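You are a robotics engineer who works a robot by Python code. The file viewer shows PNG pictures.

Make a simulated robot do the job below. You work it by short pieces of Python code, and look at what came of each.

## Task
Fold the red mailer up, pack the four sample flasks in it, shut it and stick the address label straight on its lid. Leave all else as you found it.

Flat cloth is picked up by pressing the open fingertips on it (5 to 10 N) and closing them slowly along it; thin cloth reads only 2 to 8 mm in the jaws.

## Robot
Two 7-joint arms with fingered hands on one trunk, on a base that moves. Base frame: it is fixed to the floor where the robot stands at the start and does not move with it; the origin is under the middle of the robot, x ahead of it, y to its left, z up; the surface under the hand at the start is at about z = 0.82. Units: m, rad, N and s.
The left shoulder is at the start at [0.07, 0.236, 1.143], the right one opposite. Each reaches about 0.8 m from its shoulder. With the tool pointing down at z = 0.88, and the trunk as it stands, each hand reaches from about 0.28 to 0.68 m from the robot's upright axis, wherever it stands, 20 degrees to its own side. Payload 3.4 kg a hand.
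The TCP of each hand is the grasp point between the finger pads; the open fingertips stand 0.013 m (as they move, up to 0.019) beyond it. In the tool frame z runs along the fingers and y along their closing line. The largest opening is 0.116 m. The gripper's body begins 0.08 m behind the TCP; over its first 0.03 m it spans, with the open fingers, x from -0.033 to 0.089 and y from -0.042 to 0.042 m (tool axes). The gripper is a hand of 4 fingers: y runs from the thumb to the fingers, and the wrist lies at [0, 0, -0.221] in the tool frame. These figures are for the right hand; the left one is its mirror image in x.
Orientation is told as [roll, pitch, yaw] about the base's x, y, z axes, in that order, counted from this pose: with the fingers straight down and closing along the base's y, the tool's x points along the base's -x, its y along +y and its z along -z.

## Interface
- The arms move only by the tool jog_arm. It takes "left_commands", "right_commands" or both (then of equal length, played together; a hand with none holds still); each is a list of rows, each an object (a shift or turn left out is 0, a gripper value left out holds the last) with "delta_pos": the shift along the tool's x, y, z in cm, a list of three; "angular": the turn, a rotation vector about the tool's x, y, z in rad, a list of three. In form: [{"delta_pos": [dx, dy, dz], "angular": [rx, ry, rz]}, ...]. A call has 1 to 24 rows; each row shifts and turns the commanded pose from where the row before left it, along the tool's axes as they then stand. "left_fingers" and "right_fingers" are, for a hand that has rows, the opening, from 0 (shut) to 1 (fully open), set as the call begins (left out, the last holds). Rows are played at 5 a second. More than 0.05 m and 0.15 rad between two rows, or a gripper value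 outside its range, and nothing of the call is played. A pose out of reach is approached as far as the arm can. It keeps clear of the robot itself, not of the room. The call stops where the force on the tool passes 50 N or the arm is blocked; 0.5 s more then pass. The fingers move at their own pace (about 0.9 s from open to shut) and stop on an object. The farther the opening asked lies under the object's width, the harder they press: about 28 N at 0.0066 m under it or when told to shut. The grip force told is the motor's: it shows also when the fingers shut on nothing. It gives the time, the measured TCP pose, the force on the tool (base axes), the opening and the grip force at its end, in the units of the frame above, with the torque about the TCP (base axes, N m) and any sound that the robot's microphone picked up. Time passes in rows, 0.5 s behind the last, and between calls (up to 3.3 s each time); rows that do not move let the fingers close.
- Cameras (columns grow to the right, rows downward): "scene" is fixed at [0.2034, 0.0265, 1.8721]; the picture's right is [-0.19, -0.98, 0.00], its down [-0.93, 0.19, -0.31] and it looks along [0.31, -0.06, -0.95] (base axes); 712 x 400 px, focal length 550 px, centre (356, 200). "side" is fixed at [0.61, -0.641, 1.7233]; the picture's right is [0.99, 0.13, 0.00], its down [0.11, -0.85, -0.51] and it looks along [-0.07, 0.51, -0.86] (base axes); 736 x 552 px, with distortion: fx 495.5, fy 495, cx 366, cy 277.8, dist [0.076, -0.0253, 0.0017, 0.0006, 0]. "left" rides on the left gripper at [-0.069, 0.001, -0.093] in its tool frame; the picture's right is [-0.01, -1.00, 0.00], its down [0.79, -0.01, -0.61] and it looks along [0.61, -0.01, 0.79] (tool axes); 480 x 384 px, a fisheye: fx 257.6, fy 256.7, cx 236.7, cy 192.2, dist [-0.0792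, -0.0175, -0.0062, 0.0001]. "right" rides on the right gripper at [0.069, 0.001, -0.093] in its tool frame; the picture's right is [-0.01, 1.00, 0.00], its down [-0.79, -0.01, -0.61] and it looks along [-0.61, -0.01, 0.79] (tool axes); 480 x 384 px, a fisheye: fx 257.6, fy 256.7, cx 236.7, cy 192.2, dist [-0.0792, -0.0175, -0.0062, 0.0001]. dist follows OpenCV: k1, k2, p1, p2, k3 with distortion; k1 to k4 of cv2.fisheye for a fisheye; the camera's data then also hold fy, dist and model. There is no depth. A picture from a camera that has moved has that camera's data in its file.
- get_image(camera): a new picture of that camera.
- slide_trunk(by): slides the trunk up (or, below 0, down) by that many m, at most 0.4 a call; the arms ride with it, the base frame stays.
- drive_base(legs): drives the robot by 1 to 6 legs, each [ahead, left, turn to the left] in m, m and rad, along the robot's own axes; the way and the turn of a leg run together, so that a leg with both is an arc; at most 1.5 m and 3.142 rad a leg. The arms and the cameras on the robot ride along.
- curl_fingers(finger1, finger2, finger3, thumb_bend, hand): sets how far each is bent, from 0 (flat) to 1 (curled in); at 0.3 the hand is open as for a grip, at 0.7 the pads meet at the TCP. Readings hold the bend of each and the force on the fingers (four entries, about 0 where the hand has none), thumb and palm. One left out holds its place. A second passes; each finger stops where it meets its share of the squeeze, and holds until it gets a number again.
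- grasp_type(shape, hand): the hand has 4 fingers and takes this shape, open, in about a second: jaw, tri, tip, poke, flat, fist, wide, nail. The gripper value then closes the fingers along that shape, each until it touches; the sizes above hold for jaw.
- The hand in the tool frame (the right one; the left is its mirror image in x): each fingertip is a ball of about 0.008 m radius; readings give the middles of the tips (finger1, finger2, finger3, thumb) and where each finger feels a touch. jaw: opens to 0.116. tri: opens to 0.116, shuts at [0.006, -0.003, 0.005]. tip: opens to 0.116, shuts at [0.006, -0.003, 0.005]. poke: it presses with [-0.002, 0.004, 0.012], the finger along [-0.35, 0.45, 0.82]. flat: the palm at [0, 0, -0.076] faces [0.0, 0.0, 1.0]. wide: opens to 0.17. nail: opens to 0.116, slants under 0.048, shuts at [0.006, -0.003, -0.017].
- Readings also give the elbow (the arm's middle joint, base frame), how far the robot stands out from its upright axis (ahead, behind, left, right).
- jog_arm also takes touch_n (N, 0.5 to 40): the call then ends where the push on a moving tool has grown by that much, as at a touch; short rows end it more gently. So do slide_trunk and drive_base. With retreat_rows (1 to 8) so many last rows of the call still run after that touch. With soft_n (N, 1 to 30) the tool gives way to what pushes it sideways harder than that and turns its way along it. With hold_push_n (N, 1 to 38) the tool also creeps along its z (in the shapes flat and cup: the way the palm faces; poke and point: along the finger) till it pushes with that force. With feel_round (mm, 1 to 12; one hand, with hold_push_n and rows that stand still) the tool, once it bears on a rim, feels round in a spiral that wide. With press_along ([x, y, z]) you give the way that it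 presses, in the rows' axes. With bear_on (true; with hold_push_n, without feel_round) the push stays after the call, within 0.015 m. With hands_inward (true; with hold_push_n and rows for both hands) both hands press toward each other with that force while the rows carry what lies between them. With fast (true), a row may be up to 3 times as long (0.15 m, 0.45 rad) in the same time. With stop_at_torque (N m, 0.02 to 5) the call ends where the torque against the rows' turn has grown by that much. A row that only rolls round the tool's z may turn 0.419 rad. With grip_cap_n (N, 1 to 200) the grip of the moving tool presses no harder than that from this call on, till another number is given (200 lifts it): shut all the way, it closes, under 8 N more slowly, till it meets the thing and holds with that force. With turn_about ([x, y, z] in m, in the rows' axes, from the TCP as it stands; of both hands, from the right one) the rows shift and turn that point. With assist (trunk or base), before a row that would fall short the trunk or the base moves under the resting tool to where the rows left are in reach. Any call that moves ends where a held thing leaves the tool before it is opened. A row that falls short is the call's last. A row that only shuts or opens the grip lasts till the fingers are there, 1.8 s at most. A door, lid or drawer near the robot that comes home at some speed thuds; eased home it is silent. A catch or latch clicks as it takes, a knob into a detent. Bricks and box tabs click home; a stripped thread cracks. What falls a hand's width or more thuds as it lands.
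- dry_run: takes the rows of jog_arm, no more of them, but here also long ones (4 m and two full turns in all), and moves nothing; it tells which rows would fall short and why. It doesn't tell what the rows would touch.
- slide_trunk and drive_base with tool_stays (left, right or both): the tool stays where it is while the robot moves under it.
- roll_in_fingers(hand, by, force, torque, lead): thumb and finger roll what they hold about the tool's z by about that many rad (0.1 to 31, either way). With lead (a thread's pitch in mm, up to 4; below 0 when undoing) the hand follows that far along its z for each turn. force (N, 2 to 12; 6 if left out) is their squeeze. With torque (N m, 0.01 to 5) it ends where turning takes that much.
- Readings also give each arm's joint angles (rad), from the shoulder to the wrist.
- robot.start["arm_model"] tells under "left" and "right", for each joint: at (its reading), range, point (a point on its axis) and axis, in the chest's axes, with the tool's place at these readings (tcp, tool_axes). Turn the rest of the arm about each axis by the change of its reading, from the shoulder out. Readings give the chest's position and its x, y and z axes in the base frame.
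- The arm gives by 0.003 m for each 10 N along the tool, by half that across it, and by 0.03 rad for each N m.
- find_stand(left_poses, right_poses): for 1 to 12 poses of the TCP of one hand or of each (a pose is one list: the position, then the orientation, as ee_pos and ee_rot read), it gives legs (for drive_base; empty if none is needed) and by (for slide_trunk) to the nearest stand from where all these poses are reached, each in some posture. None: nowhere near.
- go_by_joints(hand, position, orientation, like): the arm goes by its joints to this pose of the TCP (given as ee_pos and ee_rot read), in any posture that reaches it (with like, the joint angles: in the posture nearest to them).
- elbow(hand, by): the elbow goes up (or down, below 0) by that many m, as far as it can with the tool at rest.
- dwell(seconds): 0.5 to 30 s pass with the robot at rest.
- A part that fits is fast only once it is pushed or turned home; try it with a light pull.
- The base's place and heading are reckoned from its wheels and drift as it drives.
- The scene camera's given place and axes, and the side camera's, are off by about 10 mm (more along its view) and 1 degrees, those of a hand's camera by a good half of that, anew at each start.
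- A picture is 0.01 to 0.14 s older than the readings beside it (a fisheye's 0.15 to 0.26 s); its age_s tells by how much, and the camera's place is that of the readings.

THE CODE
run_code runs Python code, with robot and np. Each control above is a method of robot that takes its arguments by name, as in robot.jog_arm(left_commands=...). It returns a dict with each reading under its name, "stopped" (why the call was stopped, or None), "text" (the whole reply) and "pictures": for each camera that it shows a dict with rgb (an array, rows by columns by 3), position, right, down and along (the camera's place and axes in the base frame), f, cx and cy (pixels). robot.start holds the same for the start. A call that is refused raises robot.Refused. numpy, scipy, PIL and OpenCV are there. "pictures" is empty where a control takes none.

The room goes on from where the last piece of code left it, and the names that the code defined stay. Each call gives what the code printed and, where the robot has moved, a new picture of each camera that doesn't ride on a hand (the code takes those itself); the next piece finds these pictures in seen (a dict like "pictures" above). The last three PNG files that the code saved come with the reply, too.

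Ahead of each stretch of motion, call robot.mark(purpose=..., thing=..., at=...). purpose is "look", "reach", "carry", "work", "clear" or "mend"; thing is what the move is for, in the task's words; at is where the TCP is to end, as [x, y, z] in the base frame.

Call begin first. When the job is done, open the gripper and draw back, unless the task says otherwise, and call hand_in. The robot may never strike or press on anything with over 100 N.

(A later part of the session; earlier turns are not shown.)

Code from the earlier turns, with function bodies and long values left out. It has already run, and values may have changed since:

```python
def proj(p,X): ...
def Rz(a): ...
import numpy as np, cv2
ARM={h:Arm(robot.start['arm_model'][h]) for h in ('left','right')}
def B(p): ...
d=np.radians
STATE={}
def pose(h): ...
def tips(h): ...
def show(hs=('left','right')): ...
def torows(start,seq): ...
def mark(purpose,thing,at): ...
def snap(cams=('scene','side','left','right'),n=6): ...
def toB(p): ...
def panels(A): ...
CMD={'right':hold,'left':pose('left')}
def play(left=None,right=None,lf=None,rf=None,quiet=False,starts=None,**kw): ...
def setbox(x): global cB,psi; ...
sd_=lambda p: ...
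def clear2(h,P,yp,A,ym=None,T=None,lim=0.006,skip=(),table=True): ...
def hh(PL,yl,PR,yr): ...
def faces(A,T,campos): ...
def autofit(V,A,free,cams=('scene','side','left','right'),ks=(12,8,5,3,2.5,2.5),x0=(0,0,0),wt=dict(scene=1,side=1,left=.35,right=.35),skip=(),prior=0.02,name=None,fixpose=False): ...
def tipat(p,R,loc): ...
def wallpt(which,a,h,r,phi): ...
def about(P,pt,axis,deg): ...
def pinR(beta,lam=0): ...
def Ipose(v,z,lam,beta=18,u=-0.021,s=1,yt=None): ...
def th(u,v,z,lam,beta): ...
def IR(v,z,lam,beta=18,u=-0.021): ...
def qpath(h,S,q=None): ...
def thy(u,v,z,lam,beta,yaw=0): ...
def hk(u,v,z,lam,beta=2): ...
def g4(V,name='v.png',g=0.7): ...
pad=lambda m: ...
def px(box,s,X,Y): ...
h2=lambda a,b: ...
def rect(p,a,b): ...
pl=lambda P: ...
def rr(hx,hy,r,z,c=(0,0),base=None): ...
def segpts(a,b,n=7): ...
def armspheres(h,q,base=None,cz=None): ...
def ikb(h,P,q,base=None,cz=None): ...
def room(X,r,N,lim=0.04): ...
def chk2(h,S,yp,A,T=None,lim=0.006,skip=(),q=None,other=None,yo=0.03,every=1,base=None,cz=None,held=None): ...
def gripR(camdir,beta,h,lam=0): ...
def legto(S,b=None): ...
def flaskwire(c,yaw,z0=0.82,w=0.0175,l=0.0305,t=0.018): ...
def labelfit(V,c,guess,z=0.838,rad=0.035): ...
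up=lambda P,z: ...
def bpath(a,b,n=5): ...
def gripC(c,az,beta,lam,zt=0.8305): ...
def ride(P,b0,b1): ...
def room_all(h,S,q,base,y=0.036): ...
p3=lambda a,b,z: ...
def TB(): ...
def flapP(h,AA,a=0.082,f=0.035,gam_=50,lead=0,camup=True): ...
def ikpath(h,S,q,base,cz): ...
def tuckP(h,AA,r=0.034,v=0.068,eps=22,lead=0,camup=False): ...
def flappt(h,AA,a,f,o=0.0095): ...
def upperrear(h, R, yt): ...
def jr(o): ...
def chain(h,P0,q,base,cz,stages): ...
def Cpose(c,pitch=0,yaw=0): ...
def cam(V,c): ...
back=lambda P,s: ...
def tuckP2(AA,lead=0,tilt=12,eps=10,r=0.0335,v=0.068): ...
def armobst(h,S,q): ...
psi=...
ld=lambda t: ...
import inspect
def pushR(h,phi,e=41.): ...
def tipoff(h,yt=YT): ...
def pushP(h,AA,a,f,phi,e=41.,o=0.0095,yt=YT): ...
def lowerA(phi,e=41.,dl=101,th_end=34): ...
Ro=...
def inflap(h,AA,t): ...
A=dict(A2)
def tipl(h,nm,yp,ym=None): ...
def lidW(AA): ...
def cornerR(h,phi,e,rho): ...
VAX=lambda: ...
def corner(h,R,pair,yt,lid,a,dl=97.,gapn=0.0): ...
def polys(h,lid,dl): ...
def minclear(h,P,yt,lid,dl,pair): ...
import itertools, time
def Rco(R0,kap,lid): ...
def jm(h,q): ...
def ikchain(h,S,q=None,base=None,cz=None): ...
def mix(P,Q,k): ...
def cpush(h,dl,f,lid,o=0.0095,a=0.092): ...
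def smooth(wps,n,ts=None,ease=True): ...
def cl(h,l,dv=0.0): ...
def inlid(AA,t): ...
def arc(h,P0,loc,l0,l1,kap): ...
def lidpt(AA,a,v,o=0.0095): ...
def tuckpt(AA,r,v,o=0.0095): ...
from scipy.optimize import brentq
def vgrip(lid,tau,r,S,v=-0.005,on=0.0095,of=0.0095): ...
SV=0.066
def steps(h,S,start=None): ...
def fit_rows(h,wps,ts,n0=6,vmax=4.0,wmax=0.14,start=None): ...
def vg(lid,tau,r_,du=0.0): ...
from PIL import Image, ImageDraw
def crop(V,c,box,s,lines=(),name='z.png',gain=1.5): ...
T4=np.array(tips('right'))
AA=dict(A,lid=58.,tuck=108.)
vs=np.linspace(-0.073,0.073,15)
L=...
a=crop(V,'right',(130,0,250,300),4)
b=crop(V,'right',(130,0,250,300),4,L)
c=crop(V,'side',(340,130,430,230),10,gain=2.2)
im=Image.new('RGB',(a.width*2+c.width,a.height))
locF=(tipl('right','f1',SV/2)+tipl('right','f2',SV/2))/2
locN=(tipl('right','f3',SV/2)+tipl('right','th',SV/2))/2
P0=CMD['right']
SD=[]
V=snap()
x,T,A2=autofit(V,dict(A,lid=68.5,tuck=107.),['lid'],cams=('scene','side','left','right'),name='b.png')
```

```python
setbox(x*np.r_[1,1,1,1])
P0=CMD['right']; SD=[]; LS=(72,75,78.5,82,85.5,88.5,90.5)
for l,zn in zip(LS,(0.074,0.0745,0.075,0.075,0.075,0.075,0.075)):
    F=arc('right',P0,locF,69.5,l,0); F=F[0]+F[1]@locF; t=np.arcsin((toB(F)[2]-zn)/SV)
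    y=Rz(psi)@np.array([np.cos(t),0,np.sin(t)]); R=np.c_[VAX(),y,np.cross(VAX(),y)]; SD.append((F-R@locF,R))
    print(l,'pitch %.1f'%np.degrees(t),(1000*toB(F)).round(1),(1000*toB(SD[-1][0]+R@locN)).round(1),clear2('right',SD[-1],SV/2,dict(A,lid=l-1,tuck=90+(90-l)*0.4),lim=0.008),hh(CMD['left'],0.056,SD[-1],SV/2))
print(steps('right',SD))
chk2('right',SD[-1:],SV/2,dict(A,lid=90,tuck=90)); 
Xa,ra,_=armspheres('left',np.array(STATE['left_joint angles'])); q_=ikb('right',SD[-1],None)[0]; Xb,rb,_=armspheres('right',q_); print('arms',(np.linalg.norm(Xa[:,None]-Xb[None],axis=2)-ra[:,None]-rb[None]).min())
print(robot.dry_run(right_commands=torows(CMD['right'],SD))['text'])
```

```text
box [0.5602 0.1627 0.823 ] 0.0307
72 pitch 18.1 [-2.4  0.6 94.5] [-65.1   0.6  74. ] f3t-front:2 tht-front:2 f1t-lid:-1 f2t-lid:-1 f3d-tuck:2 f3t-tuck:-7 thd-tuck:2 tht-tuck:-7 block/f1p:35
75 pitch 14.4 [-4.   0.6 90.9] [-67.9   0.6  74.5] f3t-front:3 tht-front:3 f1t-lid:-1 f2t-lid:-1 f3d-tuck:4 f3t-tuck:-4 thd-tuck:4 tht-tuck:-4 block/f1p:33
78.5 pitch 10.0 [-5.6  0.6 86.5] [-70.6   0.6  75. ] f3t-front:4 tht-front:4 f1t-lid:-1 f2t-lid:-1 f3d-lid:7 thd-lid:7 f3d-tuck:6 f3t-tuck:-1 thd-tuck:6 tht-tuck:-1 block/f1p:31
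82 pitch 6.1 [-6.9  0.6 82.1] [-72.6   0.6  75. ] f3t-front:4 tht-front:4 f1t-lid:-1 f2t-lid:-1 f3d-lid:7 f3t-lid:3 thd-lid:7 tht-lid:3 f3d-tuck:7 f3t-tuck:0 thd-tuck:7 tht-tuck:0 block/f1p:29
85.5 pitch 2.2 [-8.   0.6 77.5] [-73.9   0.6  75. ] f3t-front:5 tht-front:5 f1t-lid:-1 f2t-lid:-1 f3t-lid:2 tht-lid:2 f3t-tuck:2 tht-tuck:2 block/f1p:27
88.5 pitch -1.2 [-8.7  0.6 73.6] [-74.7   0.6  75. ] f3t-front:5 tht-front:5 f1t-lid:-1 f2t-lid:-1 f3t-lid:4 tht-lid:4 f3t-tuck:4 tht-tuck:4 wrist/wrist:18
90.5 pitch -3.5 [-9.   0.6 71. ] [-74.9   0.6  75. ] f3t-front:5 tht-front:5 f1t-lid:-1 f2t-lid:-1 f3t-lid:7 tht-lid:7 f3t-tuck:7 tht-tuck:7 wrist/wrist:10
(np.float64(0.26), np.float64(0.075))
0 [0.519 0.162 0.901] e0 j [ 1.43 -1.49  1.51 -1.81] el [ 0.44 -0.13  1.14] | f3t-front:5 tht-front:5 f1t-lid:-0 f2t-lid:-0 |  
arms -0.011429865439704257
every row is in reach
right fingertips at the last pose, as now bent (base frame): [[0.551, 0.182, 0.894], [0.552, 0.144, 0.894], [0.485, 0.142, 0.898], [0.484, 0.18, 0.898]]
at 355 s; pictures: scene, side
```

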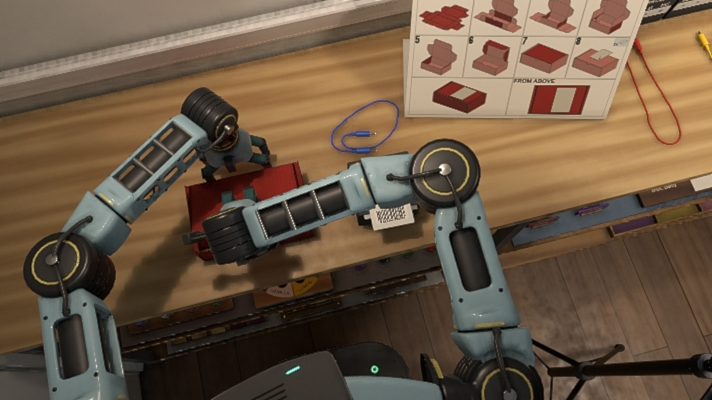

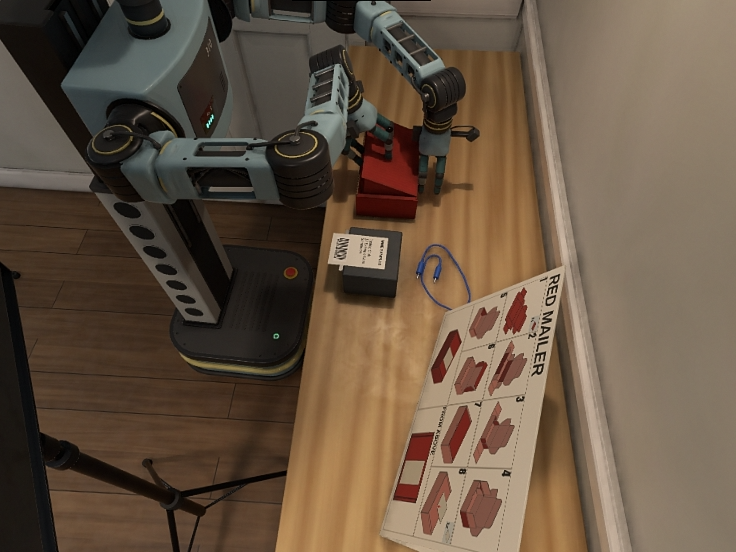

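```python
LABC=np.array([0.52,-0.095,0.897])
def pinchR(pitch,yaw=0.0):
    p=d(pitch); z=np.array([np.cos(p),0,-np.sin(p)]); xx=np.array([0,1.,0]); return Rz(yaw)@np.c_[xx,np.cross(z,xx),z]
def pressL(tilt,yaw):
    t=d(tilt); z=np.array([np.sin(t),0,-np.cos(t)]); xx=-np.array([np.cos(t),0,np.sin(t)]); return Rz(yaw)@np.c_[xx,np.cross(z,xx),z]
Pend=SD[-1]; res=[]
qR0=ikb('right',Pend,None)[0]
for pitch in (20,30,40):
  Pp=(np.array([0.478,-0.095,0.897]),pinchR(pitch)); Pq=(B([-0.045,0,0.092]),pinchR(pitch,psi))
  for bx in (0.1,0.05,0.0,-0.05):
    for cz in (1.05,1.145,1.25,1.33):
      base=(bx,0.097,0.0)
      S=[mix(up(Pend,0.03),back(Pp,0.04),k) for k in (0,0.25,0.5,0.75,1)]+[Pp,up(back(Pp,0.04),0.04)]+[mix(up(back(Pp,0.04),0.04),up(Pq,0.03),k) for k in (0.33,0.66,1)]+[Pq]
      qs,em,rm=ikchain('right',S,qR0.copy(),base,cz)
      eL=[]
      for tilt in (0,20,40):
          qL,e2,rm2=ikchain('left',[(B([0.035,0,0.075]),pressL(tilt,psi))],None,base,cz); eL.append('%d:%.0f/%.0f'%(tilt,1000*e2,1000*rm2))
      print(pitch,bx,cz,'e %.0f room %.0f'%(1000*em,1000*rm),'j4max %.2f j5 %.2f..%.2f j6 %.2f..%.2f'%(qs[:,3].max(),qs[:,4].min(),qs[:,4].max(),qs[:,5].min(),qs[:,5].max()),'| L',eL)
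```

```text
20 0.1 1.05 e 114 room 168 j4max 2.50 j5 -2.60..-1.33 j6 1.53..2.00 | L ['0:0/183', '20:0/150', '40:0/135']
20 0.1 1.145 e 85 room 169 j4max 2.50 j5 -2.85..-1.45 j6 1.45..2.00 | L ['0:0/192', '20:0/167', '40:0/157']
20 0.1 1.25 e 66 room 170 j4max 2.50 j5 -2.85..-1.59 j6 1.28..2.00 | L ['0:0/213', '20:0/186', '40:0/181']
20 0.1 1.33 e 82 room 171 j4max 2.22 j5 -2.85..-1.67 j6 1.15..2.00 | L ['0:0/235', '20:0/204', '40:0/200']
20 0.05 1.05 e 103 room 131 j4max 2.50 j5 -2.85..-1.36 j6 1.52..1.96 | L ['0:0/202', '20:0/155', '40:0/131']
20 0.05 1.145 e 58 room 132 j4max 2.50 j5 -2.85..-1.46 j6 1.40..1.98 | L ['0:0/210', '20:0/171', '40:0/154']
20 0.05 1.25 e 64 room 133 j4max 2.42 j5 -2.85..-1.56 j6 1.24..1.89 | L ['0:0/245', '20:0/205', '40:0/192']
20 0.05 1.33 e 79 room 134 j4max 2.14 j5 -2.85..-1.62 j6 1.10..1.85 | L ['0:0/279', '20:0/227', '40:0/214']
20 0.0 1.05 e 58 room 101 j4max 2.50 j5 -2.85..-1.39 j6 1.19..1.76 | L ['0:0/252', '20:0/178', '40:0/144']
20 0.0 1.145 e 41 room 102 j4max 2.50 j5 -2.85..-1.46 j6 1.32..1.63 | L ['0:0/256', '20:0/191', '40:0/164']
20 0.0 1.25 e 61 room 102 j4max 2.31 j5 -2.85..-1.53 j6 1.18..1.69 | L ['0:0/286', '20:0/230', '40:0/206']
20 0.0 1.33 e 75 room 103 j4max 2.05 j5 -2.85..-1.65 j6 1.12..1.67 | L ['0:13/286', '20:0/263', '40:0/236']
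20 -0.05 1.05 e 17 room 51 j4max 2.50 j5 -2.85..-1.43 j6 1.19..1.72 | L ['0:21/276', '20:0/218', '40:0/167']
20 -0.05 1.145 e 37 room 82 j4max 2.44 j5 -2.85..-1.53 j6 1.28..1.59 | L ['0:19/286', '20:0/228', '40:0/186']
20 -0.05 1.25 e 58 room 82 j4max 2.18 j5 -2.85..-1.65 j6 1.13..1.50 | L ['0:30/286', '20:0/269', '40:0/228']
20 -0.05 1.33 e 71 room 83 j4max 1.93 j5 -2.85..-1.69 j6 1.03..1.49 | L ['0:50/286', '20:0/286', '40:0/271']
30 0.1 1.05 e 105 room 168 j4max 2.50 j5 -2.25..-1.33 j6 1.45..1.78 | L ['0:0/183', '20:0/150', '40:0/135']
30 0.1 1.145 e 95 room 169 j4max 2.50 j5 -2.85..-1.45 j6 1.46..2.00 | L ['0:0/192', '20:0/167', '40:0/157']
30 0.1 1.25 e 52 room 170 j4max 2.50 j5 -2.85..-1.59 j6 1.28..1.93 | L ['0:0/213', '20:0/186', '40:0/181']
30 0.1 1.33 e 67 room 171 j4max 2.33 j5 -2.85..-1.67 j6 1.15..1.84 | L ['0:0/235', '20:0/204', '40:0/200']
30 0.05 1.05 e 76 room 128 j4max 2.50 j5 -2.52..-1.36 j6 1.42..1.73 | L ['0:0/202', '20:0/155', '40:0/131']
30 0.05 1.145 e 70 room 132 j4max 2.50 j5 -2.85..-1.46 j6 1.39..1.67 | L ['0:0/210', '20:0/171', '40:0/154']
30 0.05 1.25 e 48 room 133 j4max 2.50 j5 -2.85..-1.56 j6 1.25..1.65 | L ['0:0/245', '20:0/205', '40:0/192']
30 0.05 1.33 e 62 room 134 j4max 2.25 j5 -2.85..-1.62 j6 1.11..1.64 | L ['0:0/279', '20:0/227', '40:0/214']
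30 0.0 1.05 e 40 room 67 j4max 2.50 j5 -2.73..-1.39 j6 1.29..1.76 | L ['0:0/252', '20:0/178', '40:0/144']
30 0.0 1.145 e 31 room 102 j4max 2.50 j5 -2.85..-1.46 j6 1.25..1.60 | L ['0:0/256', '20:0/191', '40:0/164']
30 0.0 1.25 e 43 room 102 j4max 2.38 j5 -2.85..-1.53 j6 1.17..1.45 | L ['0:0/286', '20:0/230', '40:0/206']
30 0.0 1.33 e 57 room 103 j4max 2.14 j5 -2.85..-1.65 j6 1.10..1.45 | L ['0:13/286', '20:0/263', '40:0/236']
30 -0.05 1.05 e 17 room 13 j4max 2.50 j5 -2.72..-1.43 j6 1.19..1.72 | L ['0:21/276', '20:0/218', '40:0/167']
30 -0.05 1.145 e 14 room 69 j4max 2.45 j5 -2.85..-1.53 j6 1.10..1.59 | L ['0:19/286', '20:0/228', '40:0/186']
30 -0.05 1.25 e 37 room 82 j4max 2.24 j5 -2.85..-1.65 j6 1.15..1.40 | L ['0:30/286', '20:0/269', '40:0/228']
30 -0.05 1.33 e 51 room 83 j4max 2.01 j5 -2.85..-1.69 j6 1.02..1.27 | L ['0:50/286', '20:0/286', '40:0/271']
40 0.1 1.05 e 83 room 143 j4max 2.50 j5 -2.01..-1.33 j6 1.33..1.72 | L ['0:0/183', '20:0/150', '40:0/135']
40 0.1 1.145 e 88 room 169 j4max 2.50 j5 -2.76..-1.45 j6 1.45..1.72 | L ['0:0/192', '20:0/167', '40:0/157']
40 0.1 1.25 e 48 room 170 j4max 2.50 j5 -2.85..-1.59 j6 1.29..1.67 | L ['0:0/213', '20:0/186', '40:0/181']
40 0.1 1.33 e 50 room 171 j4max 2.41 j5 -2.85..-1.67 j6 1.15..1.59 | L ['0:0/235', '20:0/204', '40:0/200']
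40 0.05 1.05 e 52 room 99 j4max 2.50 j5 -2.26..-1.36 j6 1.36..1.73 | L ['0:0/202', '20:0/155', '40:0/131']
40 0.05 1.145 e 54 room 127 j4max 2.50 j5 -2.85..-1.46 j6 1.29..1.57 | L ['0:0/210', '20:0/171', '40:0/154']
40 0.05 1.25 e 28 room 133 j4max 2.50 j5 -2.85..-1.56 j6 1.23..1.46 | L ['0:0/245', '20:0/205', '40:0/192']
40 0.05 1.33 e 43 room 134 j4max 2.32 j5 -2.85..-1.62 j6 1.11..1.38 | L ['0:0/279', '20:0/227', '40:0/214']
40 0.0 1.05 e 17 room 52 j4max 2.50 j5 -2.44..-1.39 j6 1.28..1.76 | L ['0:0/252', '20:0/178', '40:0/144']
40 0.0 1.145 e 16 room 71 j4max 2.50 j5 -2.80..-1.46 j6 1.19..1.60 | L ['0:0/256', '20:0/191', '40:0/164']
40 0.0 1.25 e 20 room 102 j4max 2.41 j5 -2.85..-1.53 j6 1.10..1.43 | L ['0:0/286', '20:0/230', '40:0/206']
40 0.0 1.33 e 35 room 103 j4max 2.19 j5 -2.85..-1.65 j6 1.09..1.31 | L ['0:13/286', '20:0/263', '40:0/236']
40 -0.05 1.05 e 17 room 24 j4max 2.40 j5 -2.41..-1.43 j6 1.19..1.72 | L ['0:21/276', '20:0/218', '40:0/167']
40 -0.05 1.145 e 11 room 34 j4max 2.39 j5 -2.73..-1.53 j6 1.11..1.59 | L ['0:19/286', '20:0/228', '40:0/186']
40 -0.05 1.25 e 17 room 82 j4max 2.25 j5 -2.85..-1.65 j6 0.96..1.40 | L ['0:30/286', '20:0/269', '40:0/228']
40 -0.05 1.33 e 29 room 83 j4max 2.04 j5 -2.85..-1.69 j6 0.94..1.23 | L ['0:50/286', '20:0/286', '40:0/271']
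at 355 s; pictures: none, as the robot has not moved
```

```python
def pinchRh(h,pitch,yaw=0.0,camleft=True):
    p=d(pitch); z=np.array([np.cos(p),0,-np.sin(p)]); c=np.array([0,1. if camleft else -1.,0]); xx=c if h=='right' else -c
    return Rz(yaw)@np.c_[xx,np.cross(z,xx),z]
def jmargin(h,qs): return np.minimum(qs-ARM[h].lim[:,0],ARM[h].lim[:,1]-qs).min(0)
t0=time.time(); out=[]
pitch=20
Pp=(np.array([0.478,-0.095,0.897]),pinchRh('right',pitch)); Pq=(B([-0.045,0,0.090]),pinchRh('right',pitch,psi))
for bx in (0.05,0.0,-0.05):
  for by in (0.097,0.03):
    for yaw in (0,-0.25,-0.5):
      for cz in (0.97,1.05,1.145):
        base=(bx,by,yaw)
        S=[mix(up(Pend,0.03),up(Pp,0.03),k) for k in (0,0.33,0.66,1)]+[back(Pp,0.03),Pp,up(Pp,0.03),mix(up(Pp,0.03),up(Pq,0.03),0.5),Pq]
        q=qR0.copy(); E=[]
        qs,em,rm=ikchain('right',S[:4],q,base,cz); qs,em,rm=ikchain('right',S[4:7],qs[-1],base,cz); q2,em2,rm2=ikchain('right',S[7:],qs[-1],base,cz)
        if em<0.003: print(base,cz,'pick ok room %.0f'%(1000*rm),qs[1].round(2),'| place e %.0f'%(1000*em2),q2[-1].round(2))
print(time.time()-t0)
print('--- left hand picks')
qL0=np.array(STATE['left_joint angles'])
for pitch in (15,25):
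  Pp=(np.array([0.478,-0.095,0.897]),pinchRh('left',pitch,0,False)); Pq=(B([-0.045,0,0.090]),pinchRh('left',pitch,psi,False))
  for base in ((0.0986,0.097,0),(0.05,0.097,0),(0.0,0.097,0),(0.05,0.03,0)):
    for cz in (1.0,1.07,1.145):
        S=[mix(up(CMD['left'],0.1),up(Pp,0.03),k) for k in (0,0.33,0.66,1)]+[back(Pp,0.03),Pp,up(Pp,0.03),mix(up(Pp,0.03),up(Pq,0.03),0.5),Pq]
        qs,em,rm=ikchain('left',S[:4],qL0.copy(),base,cz); qs,em,rm=ikchain('left',S[4:7],qs[-1],base,cz); q2,em2,rm2=ikchain('left',S[7:],qs[-1],base,cz)
        print(pitch,base,cz,'pick e %.0f room %.0f'%(1000*em,1000*rm),qs[1].round(2),'| place e %.0f room %.0f'%(1000*em2,1000*rm2),q2[-1].round(2))
```

```text
(0.05, 0.097, -0.5) 0.97 pick ok room 24 [ 2.35  0.38 -2.18  2.34 -2.69  0.99 -1.03] | place e 0 [ 2.06 -0.39 -1.71  1.67 -2.41  1.32 -1.29]
(0.05, 0.03, -0.25) 1.145 pick ok room 36 [ 2.04 -0.14 -2.56  2.26 -2.85  1.48 -0.42] | place e 15 [ 1.45 -0.39 -1.96  1.52 -2.85  1.49 -1.21]
(0.05, 0.03, -0.5) 0.97 pick ok room 16 [ 2.11  0.24 -1.92  2.27 -2.6   1.23 -1.18] | place e 65 [ 1.56 -0.39 -1.5   1.61 -2.76  1.5  -1.61]
(0.05, 0.03, -0.5) 1.05 pick ok room 8 [ 1.94  0.15 -2.08  2.23 -2.85  1.31 -1.05] | place e 43 [ 1.48 -0.39 -1.69  1.63 -2.85  1.32 -1.52]
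(0.05, 0.03, -0.5) 1.145 pick ok room 8 [ 2.12 -0.39 -2.49  2.08 -2.85  1.26 -0.39] | place e 62 [ 1.26 -0.39 -1.75  1.5  -2.85  1.28 -1.62]
(0.0, 0.097, -0.25) 0.97 pick ok room 24 [ 2.35  0.63 -2.28  2.38 -2.68  1.07 -1.13] | place e 0 [ 2.22 -0.24 -1.93  1.69 -2.26  1.22 -1.14]
(0.0, 0.097, -0.5) 0.97 pick ok room -6 [ 2.04  0.43 -1.97  2.14 -2.68  1.   -1.34] | place e 3 [ 1.67 -0.39 -1.57  1.48 -2.69  1.34 -1.62]
(0.0, 0.03, -0.25) 0.97 pick ok room 17 [ 2.43  0.29 -2.24  2.3  -2.52  1.12 -0.92] | place e 0 [ 1.79 -0.39 -1.65  1.41 -2.57  1.46 -1.47]
(0.0, 0.03, -0.25) 1.05 pick ok room 5 [ 1.94  0.38 -2.15  2.26 -2.85  1.35 -1.06] | place e 1 [ 1.49 -0.39 -1.71  1.4  -2.85  1.48 -1.47]
(0.0, 0.03, -0.25) 1.145 pick ok room 6 [ 2.03 -0.11 -2.56  2.1  -2.85  1.32 -0.48] | place e 16 [ 1.44 -0.39 -1.95  1.36 -2.85  1.34 -1.27]
(0.0, 0.03, -0.5) 0.97 pick ok room 1 [ 2.46 -0.02 -2.19  2.07 -2.54  0.9  -0.84] | place e 77 [ 1.58 -0.39 -1.52  1.44 -2.73  1.36 -1.66]
(0.0, 0.03, -0.5) 1.05 pick ok room 3 [ 2.11 -0.02 -2.2   2.04 -2.78  1.1  -0.88] | place e 54 [ 1.55 -0.39 -1.77  1.49 -2.85  1.14 -1.45]
(0.0, 0.03, -0.5) 1.145 pick ok room 13 [ 2.08 -0.39 -2.51  1.89 -2.85  1.11 -0.44] | place e 68 [ 1.25 -0.39 -1.72  1.35 -2.85  1.12 -1.7 ]
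(-0.05, 0.097, -0.25) 0.97 pick ok room 9 [ 2.3   0.53 -2.29  2.18 -2.67  0.96 -1.14] | place e 0 [ 2.17 -0.29 -2.    1.49 -2.26  1.09 -1.23]
(-0.05, 0.097, -0.5) 0.97 pick ok room -26 [ 1.79  0.39 -1.77  1.93 -2.69  0.98 -1.59] | place e 40 [ 1.8  -0.39 -1.7   1.3  -2.54  1.13 -1.56]
(-0.05, 0.03, 0) 0.97 pick ok room 28 [ 2.14  0.76 -2.11  2.35 -2.64  1.34 -1.27] | place e 0 [ 1.98 -0.15 -1.88  1.5  -2.37  1.38 -1.3 ]
(-0.05, 0.03, 0) 1.05 pick ok room 18 [ 2.07  0.6  -2.34  2.31 -2.85  1.35 -1.  ] | place e 0 [ 1.86 -0.21 -2.02  1.47 -2.48  1.37 -1.16]
(-0.05, 0.03, -0.25) 0.97 pick ok room -9 [ 2.05  0.43 -2.    2.11 -2.62  1.18 -1.28] | place e 6 [ 1.64 -0.39 -1.57  1.25 -2.72  1.35 -1.64]
(-0.05, 0.03, -0.25) 1.05 pick ok room -8 [ 1.87  0.37 -2.1   2.07 -2.85  1.23 -1.15] | place e 8 [ 1.48 -0.39 -1.7   1.23 -2.85  1.3  -1.54]
(-0.05, 0.03, -0.5) 0.97 pick ok room -23 [ 2.25  0.   -2.12  1.86 -2.54  0.87 -1.06] | place e 64 [ 1.4  -0.39 -1.4   1.35 -2.85  1.09 -1.92]
(-0.05, 0.03, -0.5) 1.05 pick ok room -21 [ 1.88  0.05 -2.07  1.83 -2.81  1.04 -1.15] | place e 66 [ 1.53 -0.39 -1.77  1.34 -2.85  0.98 -1.5 ]
(-0.05, 0.03, -0.5) 1.145 pick ok room 18 [ 2.01 -0.39 -2.53  1.68 -2.85  0.97 -0.51] | place e 80 [ 1.37 -0.39 -1.85  1.23 -2.85  0.88 -1.54]
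9.911827802658081
--- left hand picks
15 (0.0986, 0.097, 0) 1.0 pick e 32 room 241 [ 1.52 -0.39 -1.68  1.72 -2.85  2.   -1.32] | place e 7 room 202 [ 2.02  0.32 -1.96  2.5  -2.54  1.92 -0.93]
15 (0.0986, 0.097, 0) 1.07 pick e 33 room 242 [ 1.43 -0.39 -1.82  1.72 -2.85  2.   -1.2 ] | place e 0 room 242 [ 1.93  0.2  -2.2   2.47 -2.71  1.92 -0.74]
15 (0.0986, 0.097, 0) 1.145 pick e 43 room 258 [ 1.37 -0.39 -1.99  1.64 -2.85  1.83 -1.07] | place e 0 room 258 [ 1.75  0.07 -2.38  2.32 -2.84  1.94 -0.61]
15 (0.05, 0.097, 0) 1.0 pick e 334 room 245 [ 1.83 -0.39 -1.67  0.04 -0.96  1.37 -2.99] | place e 278 room 245 [ 1.9  -0.39 -0.53  0.04 -2.69  1.67 -2.99]
15 (0.05, 0.097, 0) 1.07 pick e 19 room 247 [ 1.47 -0.39 -1.85  1.56 -2.85  1.83 -1.21] | place e 0 room 189 [ 1.84  0.35 -2.16  2.35 -2.85  1.79 -0.94]
15 (0.05, 0.097, 0) 1.145 pick e 31 room 262 [ 1.4  -0.39 -2.01  1.51 -2.85  1.72 -1.08] | place e 0 room 262 [ 1.82  0.11 -2.41  2.21 -2.85  1.76 -0.64]
15 (0.0, 0.097, 0) 1.0 pick e 303 room 257 [ 1.79 -0.39 -1.7   0.04 -0.99  1.24 -2.99] | place e 248 room 257 [ 1.91 -0.39 -2.56  0.04 -0.7   1.49 -2.99]
15 (0.0, 0.097, 0) 1.07 pick e 312 room 259 [ 1.6  -0.39 -1.69  0.04 -1.04  1.08 -2.99] | place e 260 room 259 [ 1.73 -0.39 -2.56  0.04 -0.74  1.36 -2.99]
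15 (0.0, 0.097, 0) 1.145 pick e 311 room 274 [ 1.37 -0.39 -1.73  0.04 -1.1   0.81 -2.99] | place e 263 room 274 [ 1.53 -0.39 -2.56  0.04 -0.8   1.15 -2.99]
15 (0.05, 0.03, 0) 1.0 pick e 0 room 263 [ 2.09 -0.33 -1.92  1.85 -2.29  1.73 -0.88] | place e 16 room 214 [ 2.29  0.52 -2.29  2.5  -2.62  1.56 -0.9 ]
15 (0.05, 0.03, 0) 1.07 pick e 0 room 263 [ 1.8  -0.37 -2.03  1.78 -2.52  1.81 -0.87] | place e 0 room 262 [ 2.16  0.38 -2.49  2.5  -2.85  1.63 -0.68]
15 (0.05, 0.03, 0) 1.145 pick e 0 room 263 [ 1.49 -0.37 -2.14  1.64 -2.77  1.84 -0.9 ] | place e 13 room 317 [ 1.95  0.19 -2.56  2.33 -2.85  1.71 -0.54]
25 (0.0986, 0.097, 0) 1.0 pick e 23 room 241 [ 1.5  -0.39 -1.57  1.69 -2.73  2.   -1.37] | place e 3 room 159 [ 1.86  0.47 -1.73  2.5  -2.44  1.88 -1.16]
25 (0.0986, 0.097, 0) 1.07 pick e 21 room 242 [ 1.34 -0.39 -1.71  1.65 -2.85  1.95 -1.31] | place e 0 room 179 [ 1.73  0.43 -1.95  2.49 -2.7   1.88 -1.06]
25 (0.0986, 0.097, 0) 1.145 pick e 24 room 258 [ 1.28 -0.39 -1.89  1.58 -2.85  1.83 -1.17] | place e 0 room 225 [ 1.66  0.3  -2.19  2.37 -2.85  1.83 -0.87]
25 (0.05, 0.097, 0) 1.0 pick e 311 room 245 [ 1.82 -0.39 -1.65  0.04 -0.96  1.44 -2.99] | place e 255 room 245 [ 1.94 -0.39 -2.56  0.04 -0.63  1.7  -2.99]
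25 (0.05, 0.097, 0) 1.07 pick e 8 room 247 [ 1.36 -0.39 -1.7   1.5  -2.85  1.84 -1.36] | place e 0 room 127 [ 1.52  0.54 -1.78  2.36 -2.85  1.77 -1.32]
25 (0.05, 0.097, 0) 1.145 pick e 12 room 262 [ 1.3  -0.39 -1.88  1.44 -2.85  1.72 -1.22] | place e 0 room 203 [ 1.7   0.36 -2.19  2.25 -2.85  1.66 -0.94]
25 (0.0, 0.097, 0) 1.0 pick e 281 room 257 [ 1.79 -0.39 -1.68  0.04 -0.99  1.31 -2.99] | place e 224 room 257 [ 1.91 -0.39 -2.56  0.04 -0.68  1.57 -2.99]
25 (0.0, 0.097, 0) 1.07 pick e 289 room 259 [ 1.61 -0.39 -1.68  0.04 -1.03  1.17 -2.99] | place e 236 room 259 [ 1.74 -0.39 -2.56  0.04 -0.72  1.44 -2.99]
25 (0.0, 0.097, 0) 1.145 pick e 289 room 274 [ 1.4  -0.39 -1.69  0.04 -1.1   0.96 -2.99] | place e 239 room 274 [ 1.5  -0.39 -0.49  0.04 -2.85  1.3  -2.99]
25 (0.05, 0.03, 0) 1.0 pick e 0 room 271 [ 2.05 -0.25 -1.83  1.84 -2.19  1.67 -1.01] | place e 8 room 159 [ 2.21  0.73 -2.09  2.5  -2.45  1.47 -1.19]
25 (0.05, 0.03, 0) 1.07 pick e 0 room 271 [ 1.92 -0.32 -1.97  1.8  -2.31  1.66 -0.89] | place e 1 room 223 [ 2.18  0.56 -2.37  2.5  -2.69  1.45 -0.89]
25 (0.05, 0.03, 0) 1.145 pick e 0 room 271 [ 1.68 -0.38 -2.11  1.69 -2.48  1.66 -0.85] | place e 0 room 274 [ 2.02  0.35 -2.54  2.39 -2.85  1.5  -0.66]
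at 355 s; pictures: none, as the robot has not moved
```

```python
def rpy(R):
    R0=np.array([[-1,0,0],[0,1,0],[0,0,-1.]]); return Ro.from_matrix(R@R0.T).as_euler('xyz')
print(rpy(pose('right')[1]),STATE['right_ee_rot'])
def p6(P): return [float(v) for v in np.r_[P[0],rpy(P[1])]]
for pitch in (15,25):
    Pp=(np.array([0.478,-0.095,0.897]),pinchRh('right',pitch)); Pq=(B([-0.045,0,0.090]),pinchRh('right',pitch,psi))
    r_=robot.find_stand(right_poses=[p6(back(Pp,0.03)),p6(Pp),p6(Pq)],left_poses=[p6((B([0.035,0,0.075]),pressL(0,psi)))]); print(pitch,r_['text'])
    r_=robot.find_stand(right_poses=[p6(back(Pp,0.03)),p6(Pp)]); print(pitch,r_['text'])
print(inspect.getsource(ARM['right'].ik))
```

```text
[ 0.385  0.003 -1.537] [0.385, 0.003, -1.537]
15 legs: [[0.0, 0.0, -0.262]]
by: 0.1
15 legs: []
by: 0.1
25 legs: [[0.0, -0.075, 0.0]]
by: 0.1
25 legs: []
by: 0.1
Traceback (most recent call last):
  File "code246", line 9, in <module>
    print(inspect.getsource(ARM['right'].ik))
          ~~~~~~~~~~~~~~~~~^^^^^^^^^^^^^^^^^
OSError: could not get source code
at 355 s; pictures: scene, side
```

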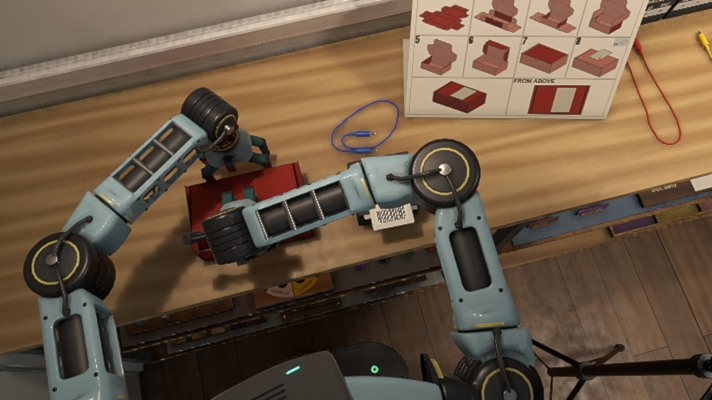

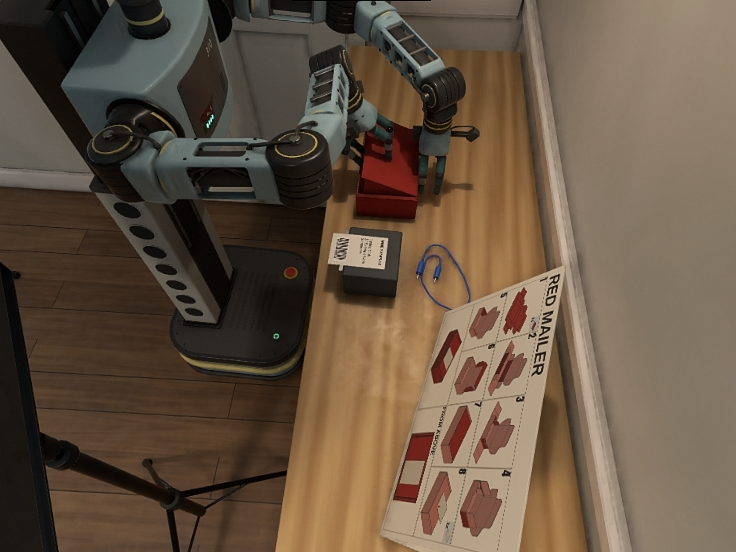

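```python
PL0=CMD['left']; sh=lambda P,u,v,z:(P[0]+Rz(psi)@np.array([u,v,z]),P[1])
SLf=[PL0,PL0,sh(PL0,0.001,0,0),sh(PL0,0.005,0.003,0.001),sh(PL0,0.008,0.014,0.003),sh(PL0,0.009,0.030,0.006),sh(PL0,0.009,0.046,0.009),sh(PL0,0.009,0.058,0.011),sh(PL0,0.009,0.063,0.012)]
SRf=SD[:4]+[mix(SD[3],SD[4],0.7),mix(SD[4],SD[5],0.35),mix(SD[4],SD[5],0.9),mix(SD[5],SD[6],0.6),SD[6]]
qa=qb=None
for Pl,Pr in zip(SLf,SRf):
    qa=ikb('left',Pl,qa)[0]; qb=ikb('right',Pr,qb)[0]; Xa,ra,_=armspheres('left',qa); Xb,rb,_=armspheres('right',qb)
    print(round(1000*(np.linalg.norm(Xa[:,None]-Xb[None],axis=2)-ra[:,None]-rb[None]).min()),end=' ')
mark('work','lid of the mailer',SRf[-1][0])
r=play(left=SLf,right=SRf,touch_n=11)
V=snap(); g4(V)
x,T,A2=autofit(V,dict(A,lid=88.,tuck=91.),['lid'],cams=('scene','side','left','right'),name='b.png')
```

```text
38 31 22 15 15 20 27 29 30 9 rows
t 359.2 stopped None base [0.0986, 0.0973, -0.003] chest [0.0998, 0.0972, 1.1426]
  left pos [0.661, 0.2342, 0.8722] rot [-0.001, -0.002, 0.033] F [-0.4, 0.0, -0.4] M [0.0, 0.0, -0.02] gap 0.0954 gf 0.2 ff [0.0, 0.0, 0.0, 0.1, 0.0, 0.0]
     q [1.475, 0.457, -1.569, 1.241, -1.642, 1.499, -0.756] elbow [0.4219, 0.4251, 1.12]
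  right pos [0.5178, 0.1627, 0.9018] rot [-0.051, -0.002, -1.545] F [-1.0, 1.2, 4.2] M [0.02, -0.13, 0.03] gap 0.0498 gf 0.1 ff [2.3, 1.5, 0.0, 0.1, 0.0, 0.0]
     q [1.571, 0.07, -1.628, 1.454, -1.518, 1.524, -1.785] elbow [0.4413, -0.1298, 1.1437]
  > right_touch: [[0.0189, 0.0347, 0.013], [-0.0179, 0.0365, 0.0127], -, -]
  > left joints allow a turn about the tool's z of: [2.094, -3.665]
  > right joints allow a turn about the tool's z of: [4.887, -1.047]
pose [ 0.0006 -0.0004 -0.003 ] {'lid': 90.1} n 878 med 0.53
at 359 s; pictures: scene, side, v.png, b.png, h_b.png
```

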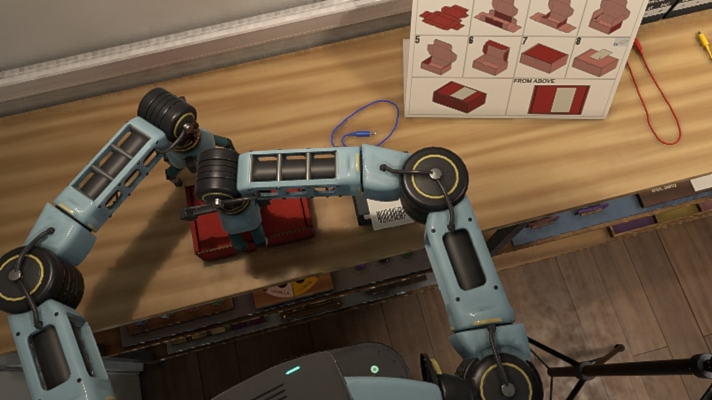

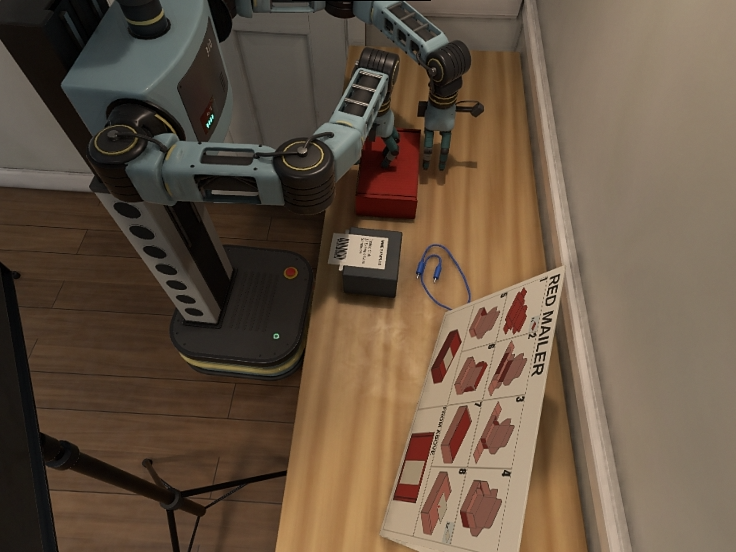

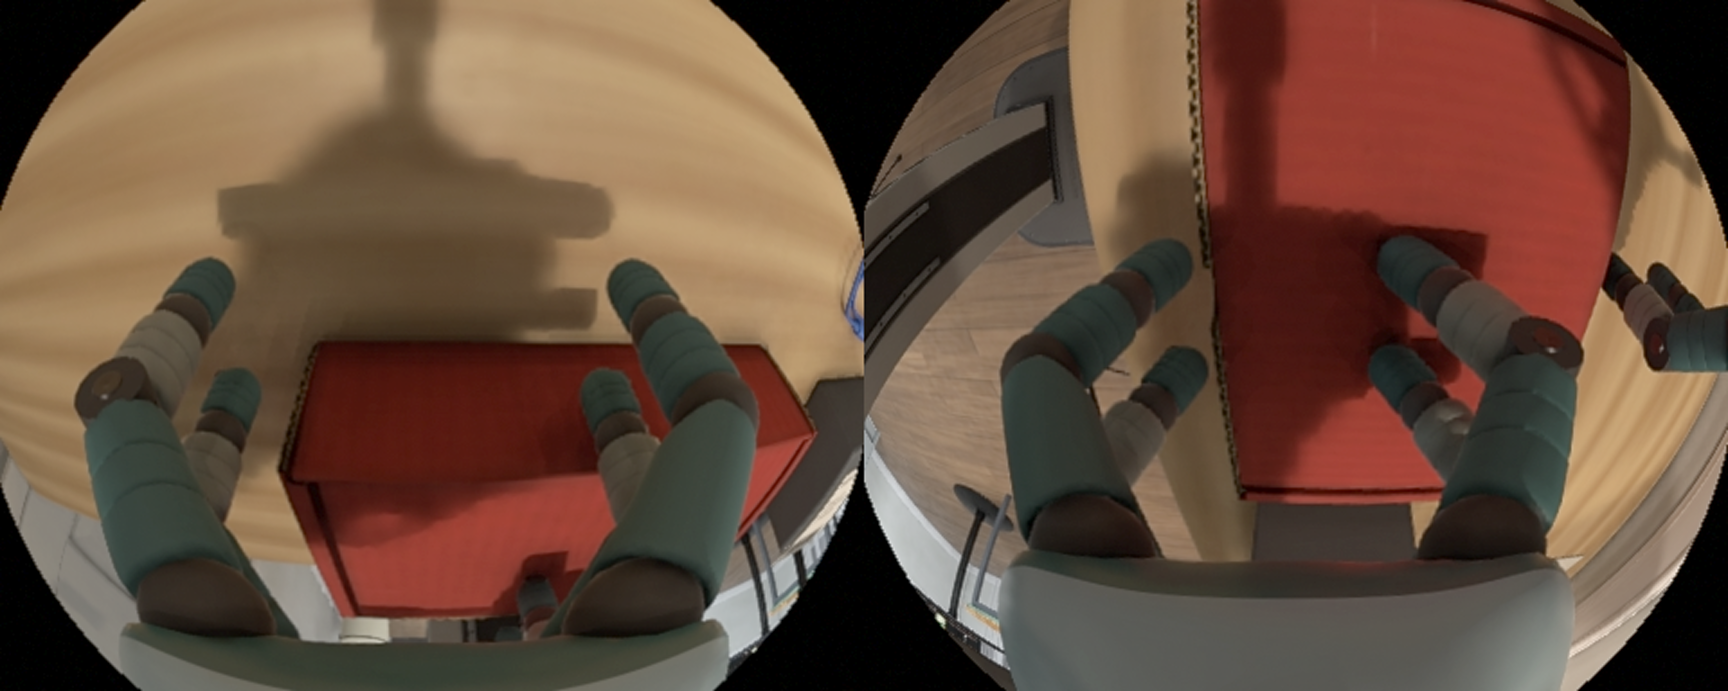

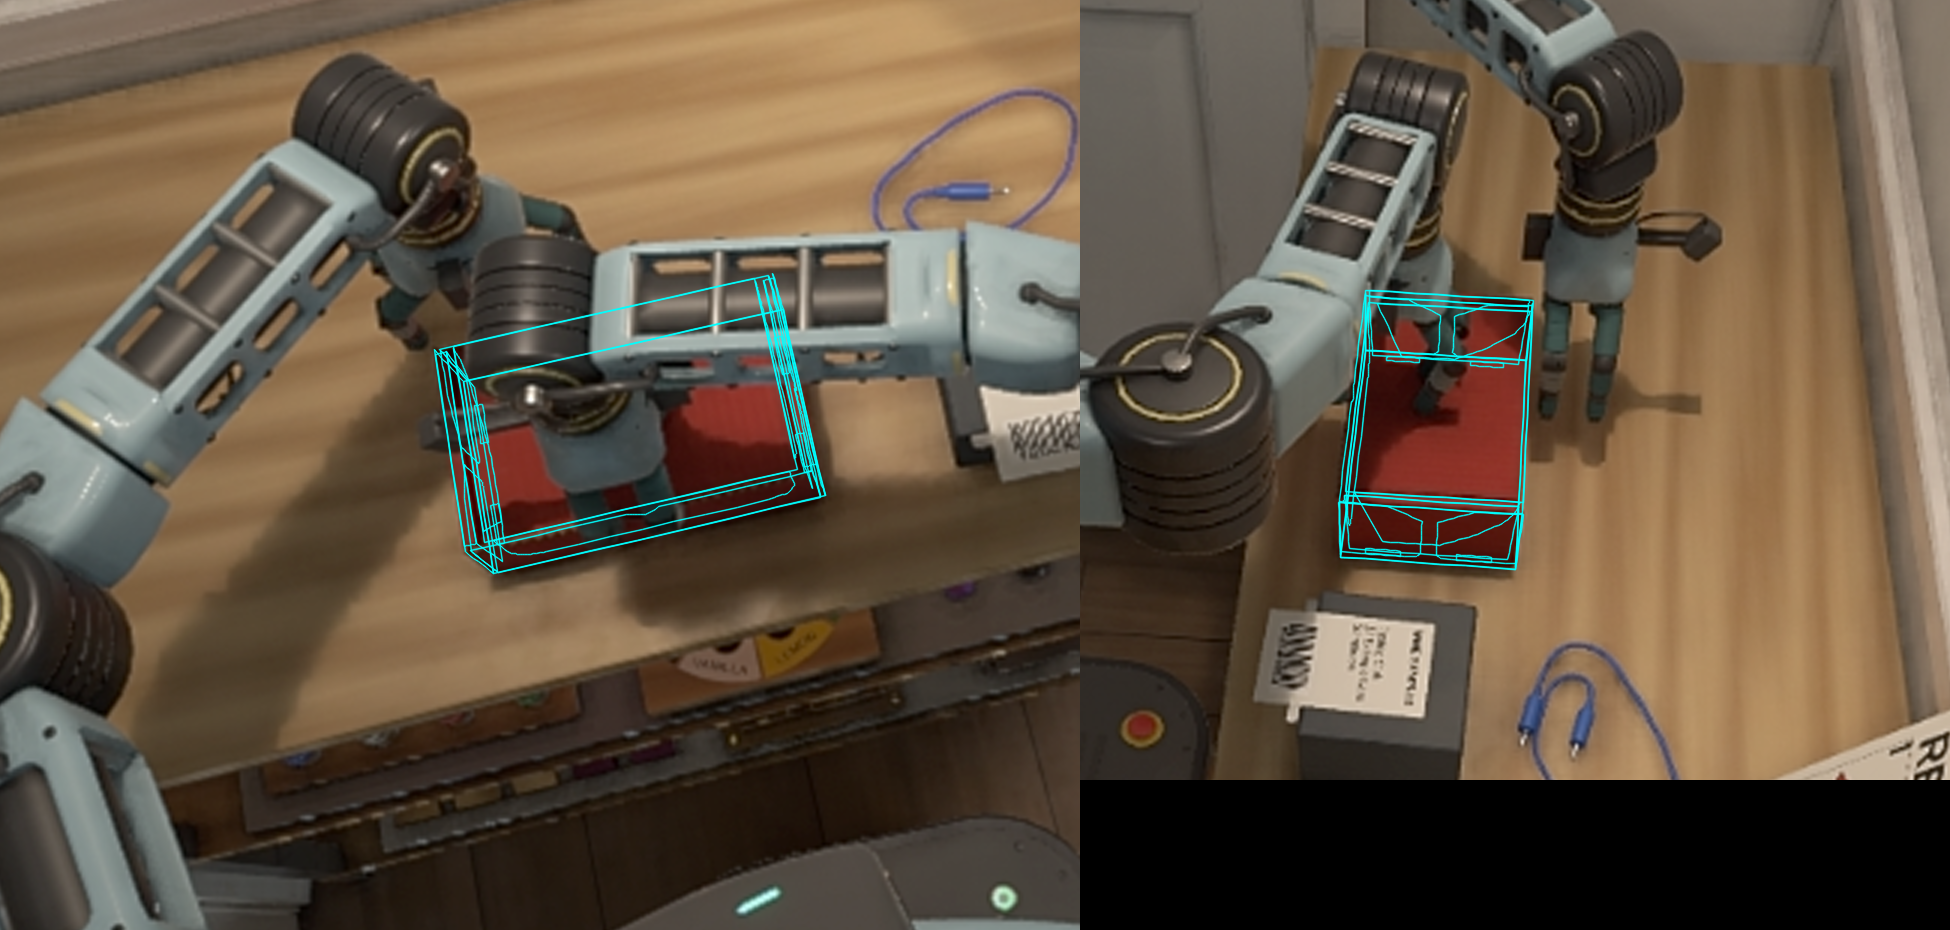

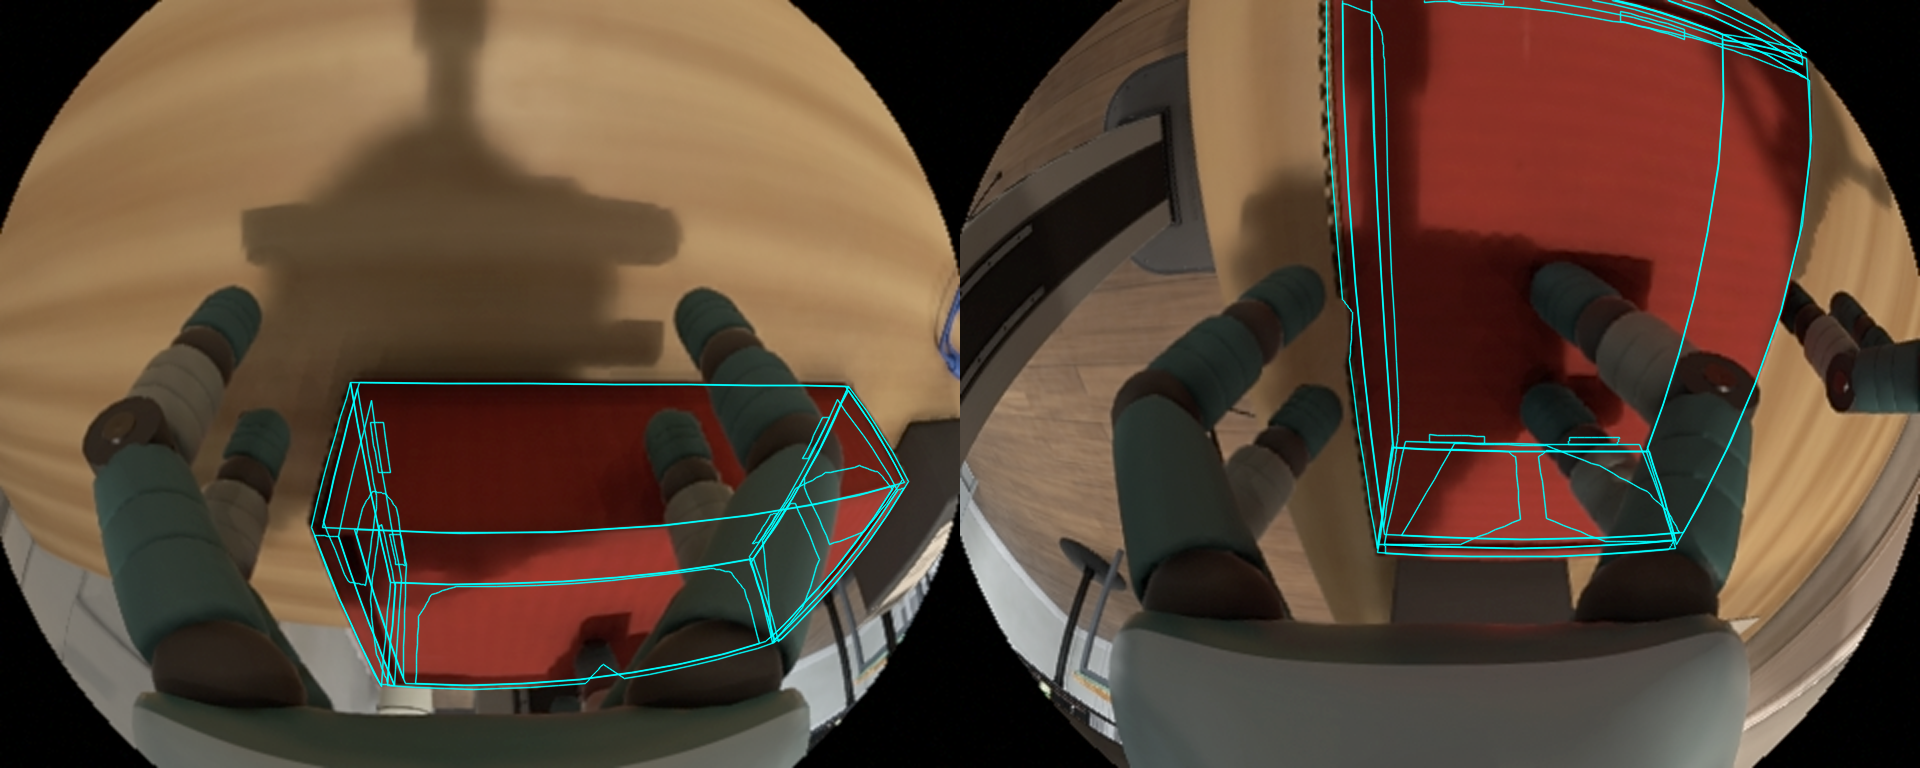

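```python
setbox(x); A.update(lid=90.,tuck=90.)
print((1000*toB(np.array(tips('right'))[:2].mean(0))).round(1))
P=CMD['right']
r=play(right=[up(P,-0.0012),up(P,-0.0024),up(P,-0.0033)],touch_n=5)
print((1000*toB(np.array(tips('right'))[:2].mean(0))).round(1))
V=snap(); g4(V)
```

```text
box [0.5609 0.1623 0.823 ] 0.0277
[-11.2   1.2  73.3]
3 rows
t 360.3 stopped None base [0.0986, 0.0974, -0.003] chest [0.0996, 0.0973, 1.1433]
  right pos [0.5187, 0.1625, 0.9005] rot [-0.045, 0.0, -1.542] F [-0.1, 0.9, 7.7] M [0.1, -0.32, 0.1] gap 0.0498 gf 0.1 ff [5.8, 1.9, 0.0, 0.1, 0.0, 0.0]
     q [1.567, 0.073, -1.632, 1.461, -1.525, 1.518, -1.785] elbow [0.4408, -0.1321, 1.1432]
  > right_touch: [[0.0197, 0.0351, 0.0132], [-0.0181, 0.0365, 0.0125], -, -]
  > right joints allow a turn about the tool's z of: [4.887, -1.047]
[-9.2  1.4 71.3]
at 360 s; pictures: scene, side, v.png
```

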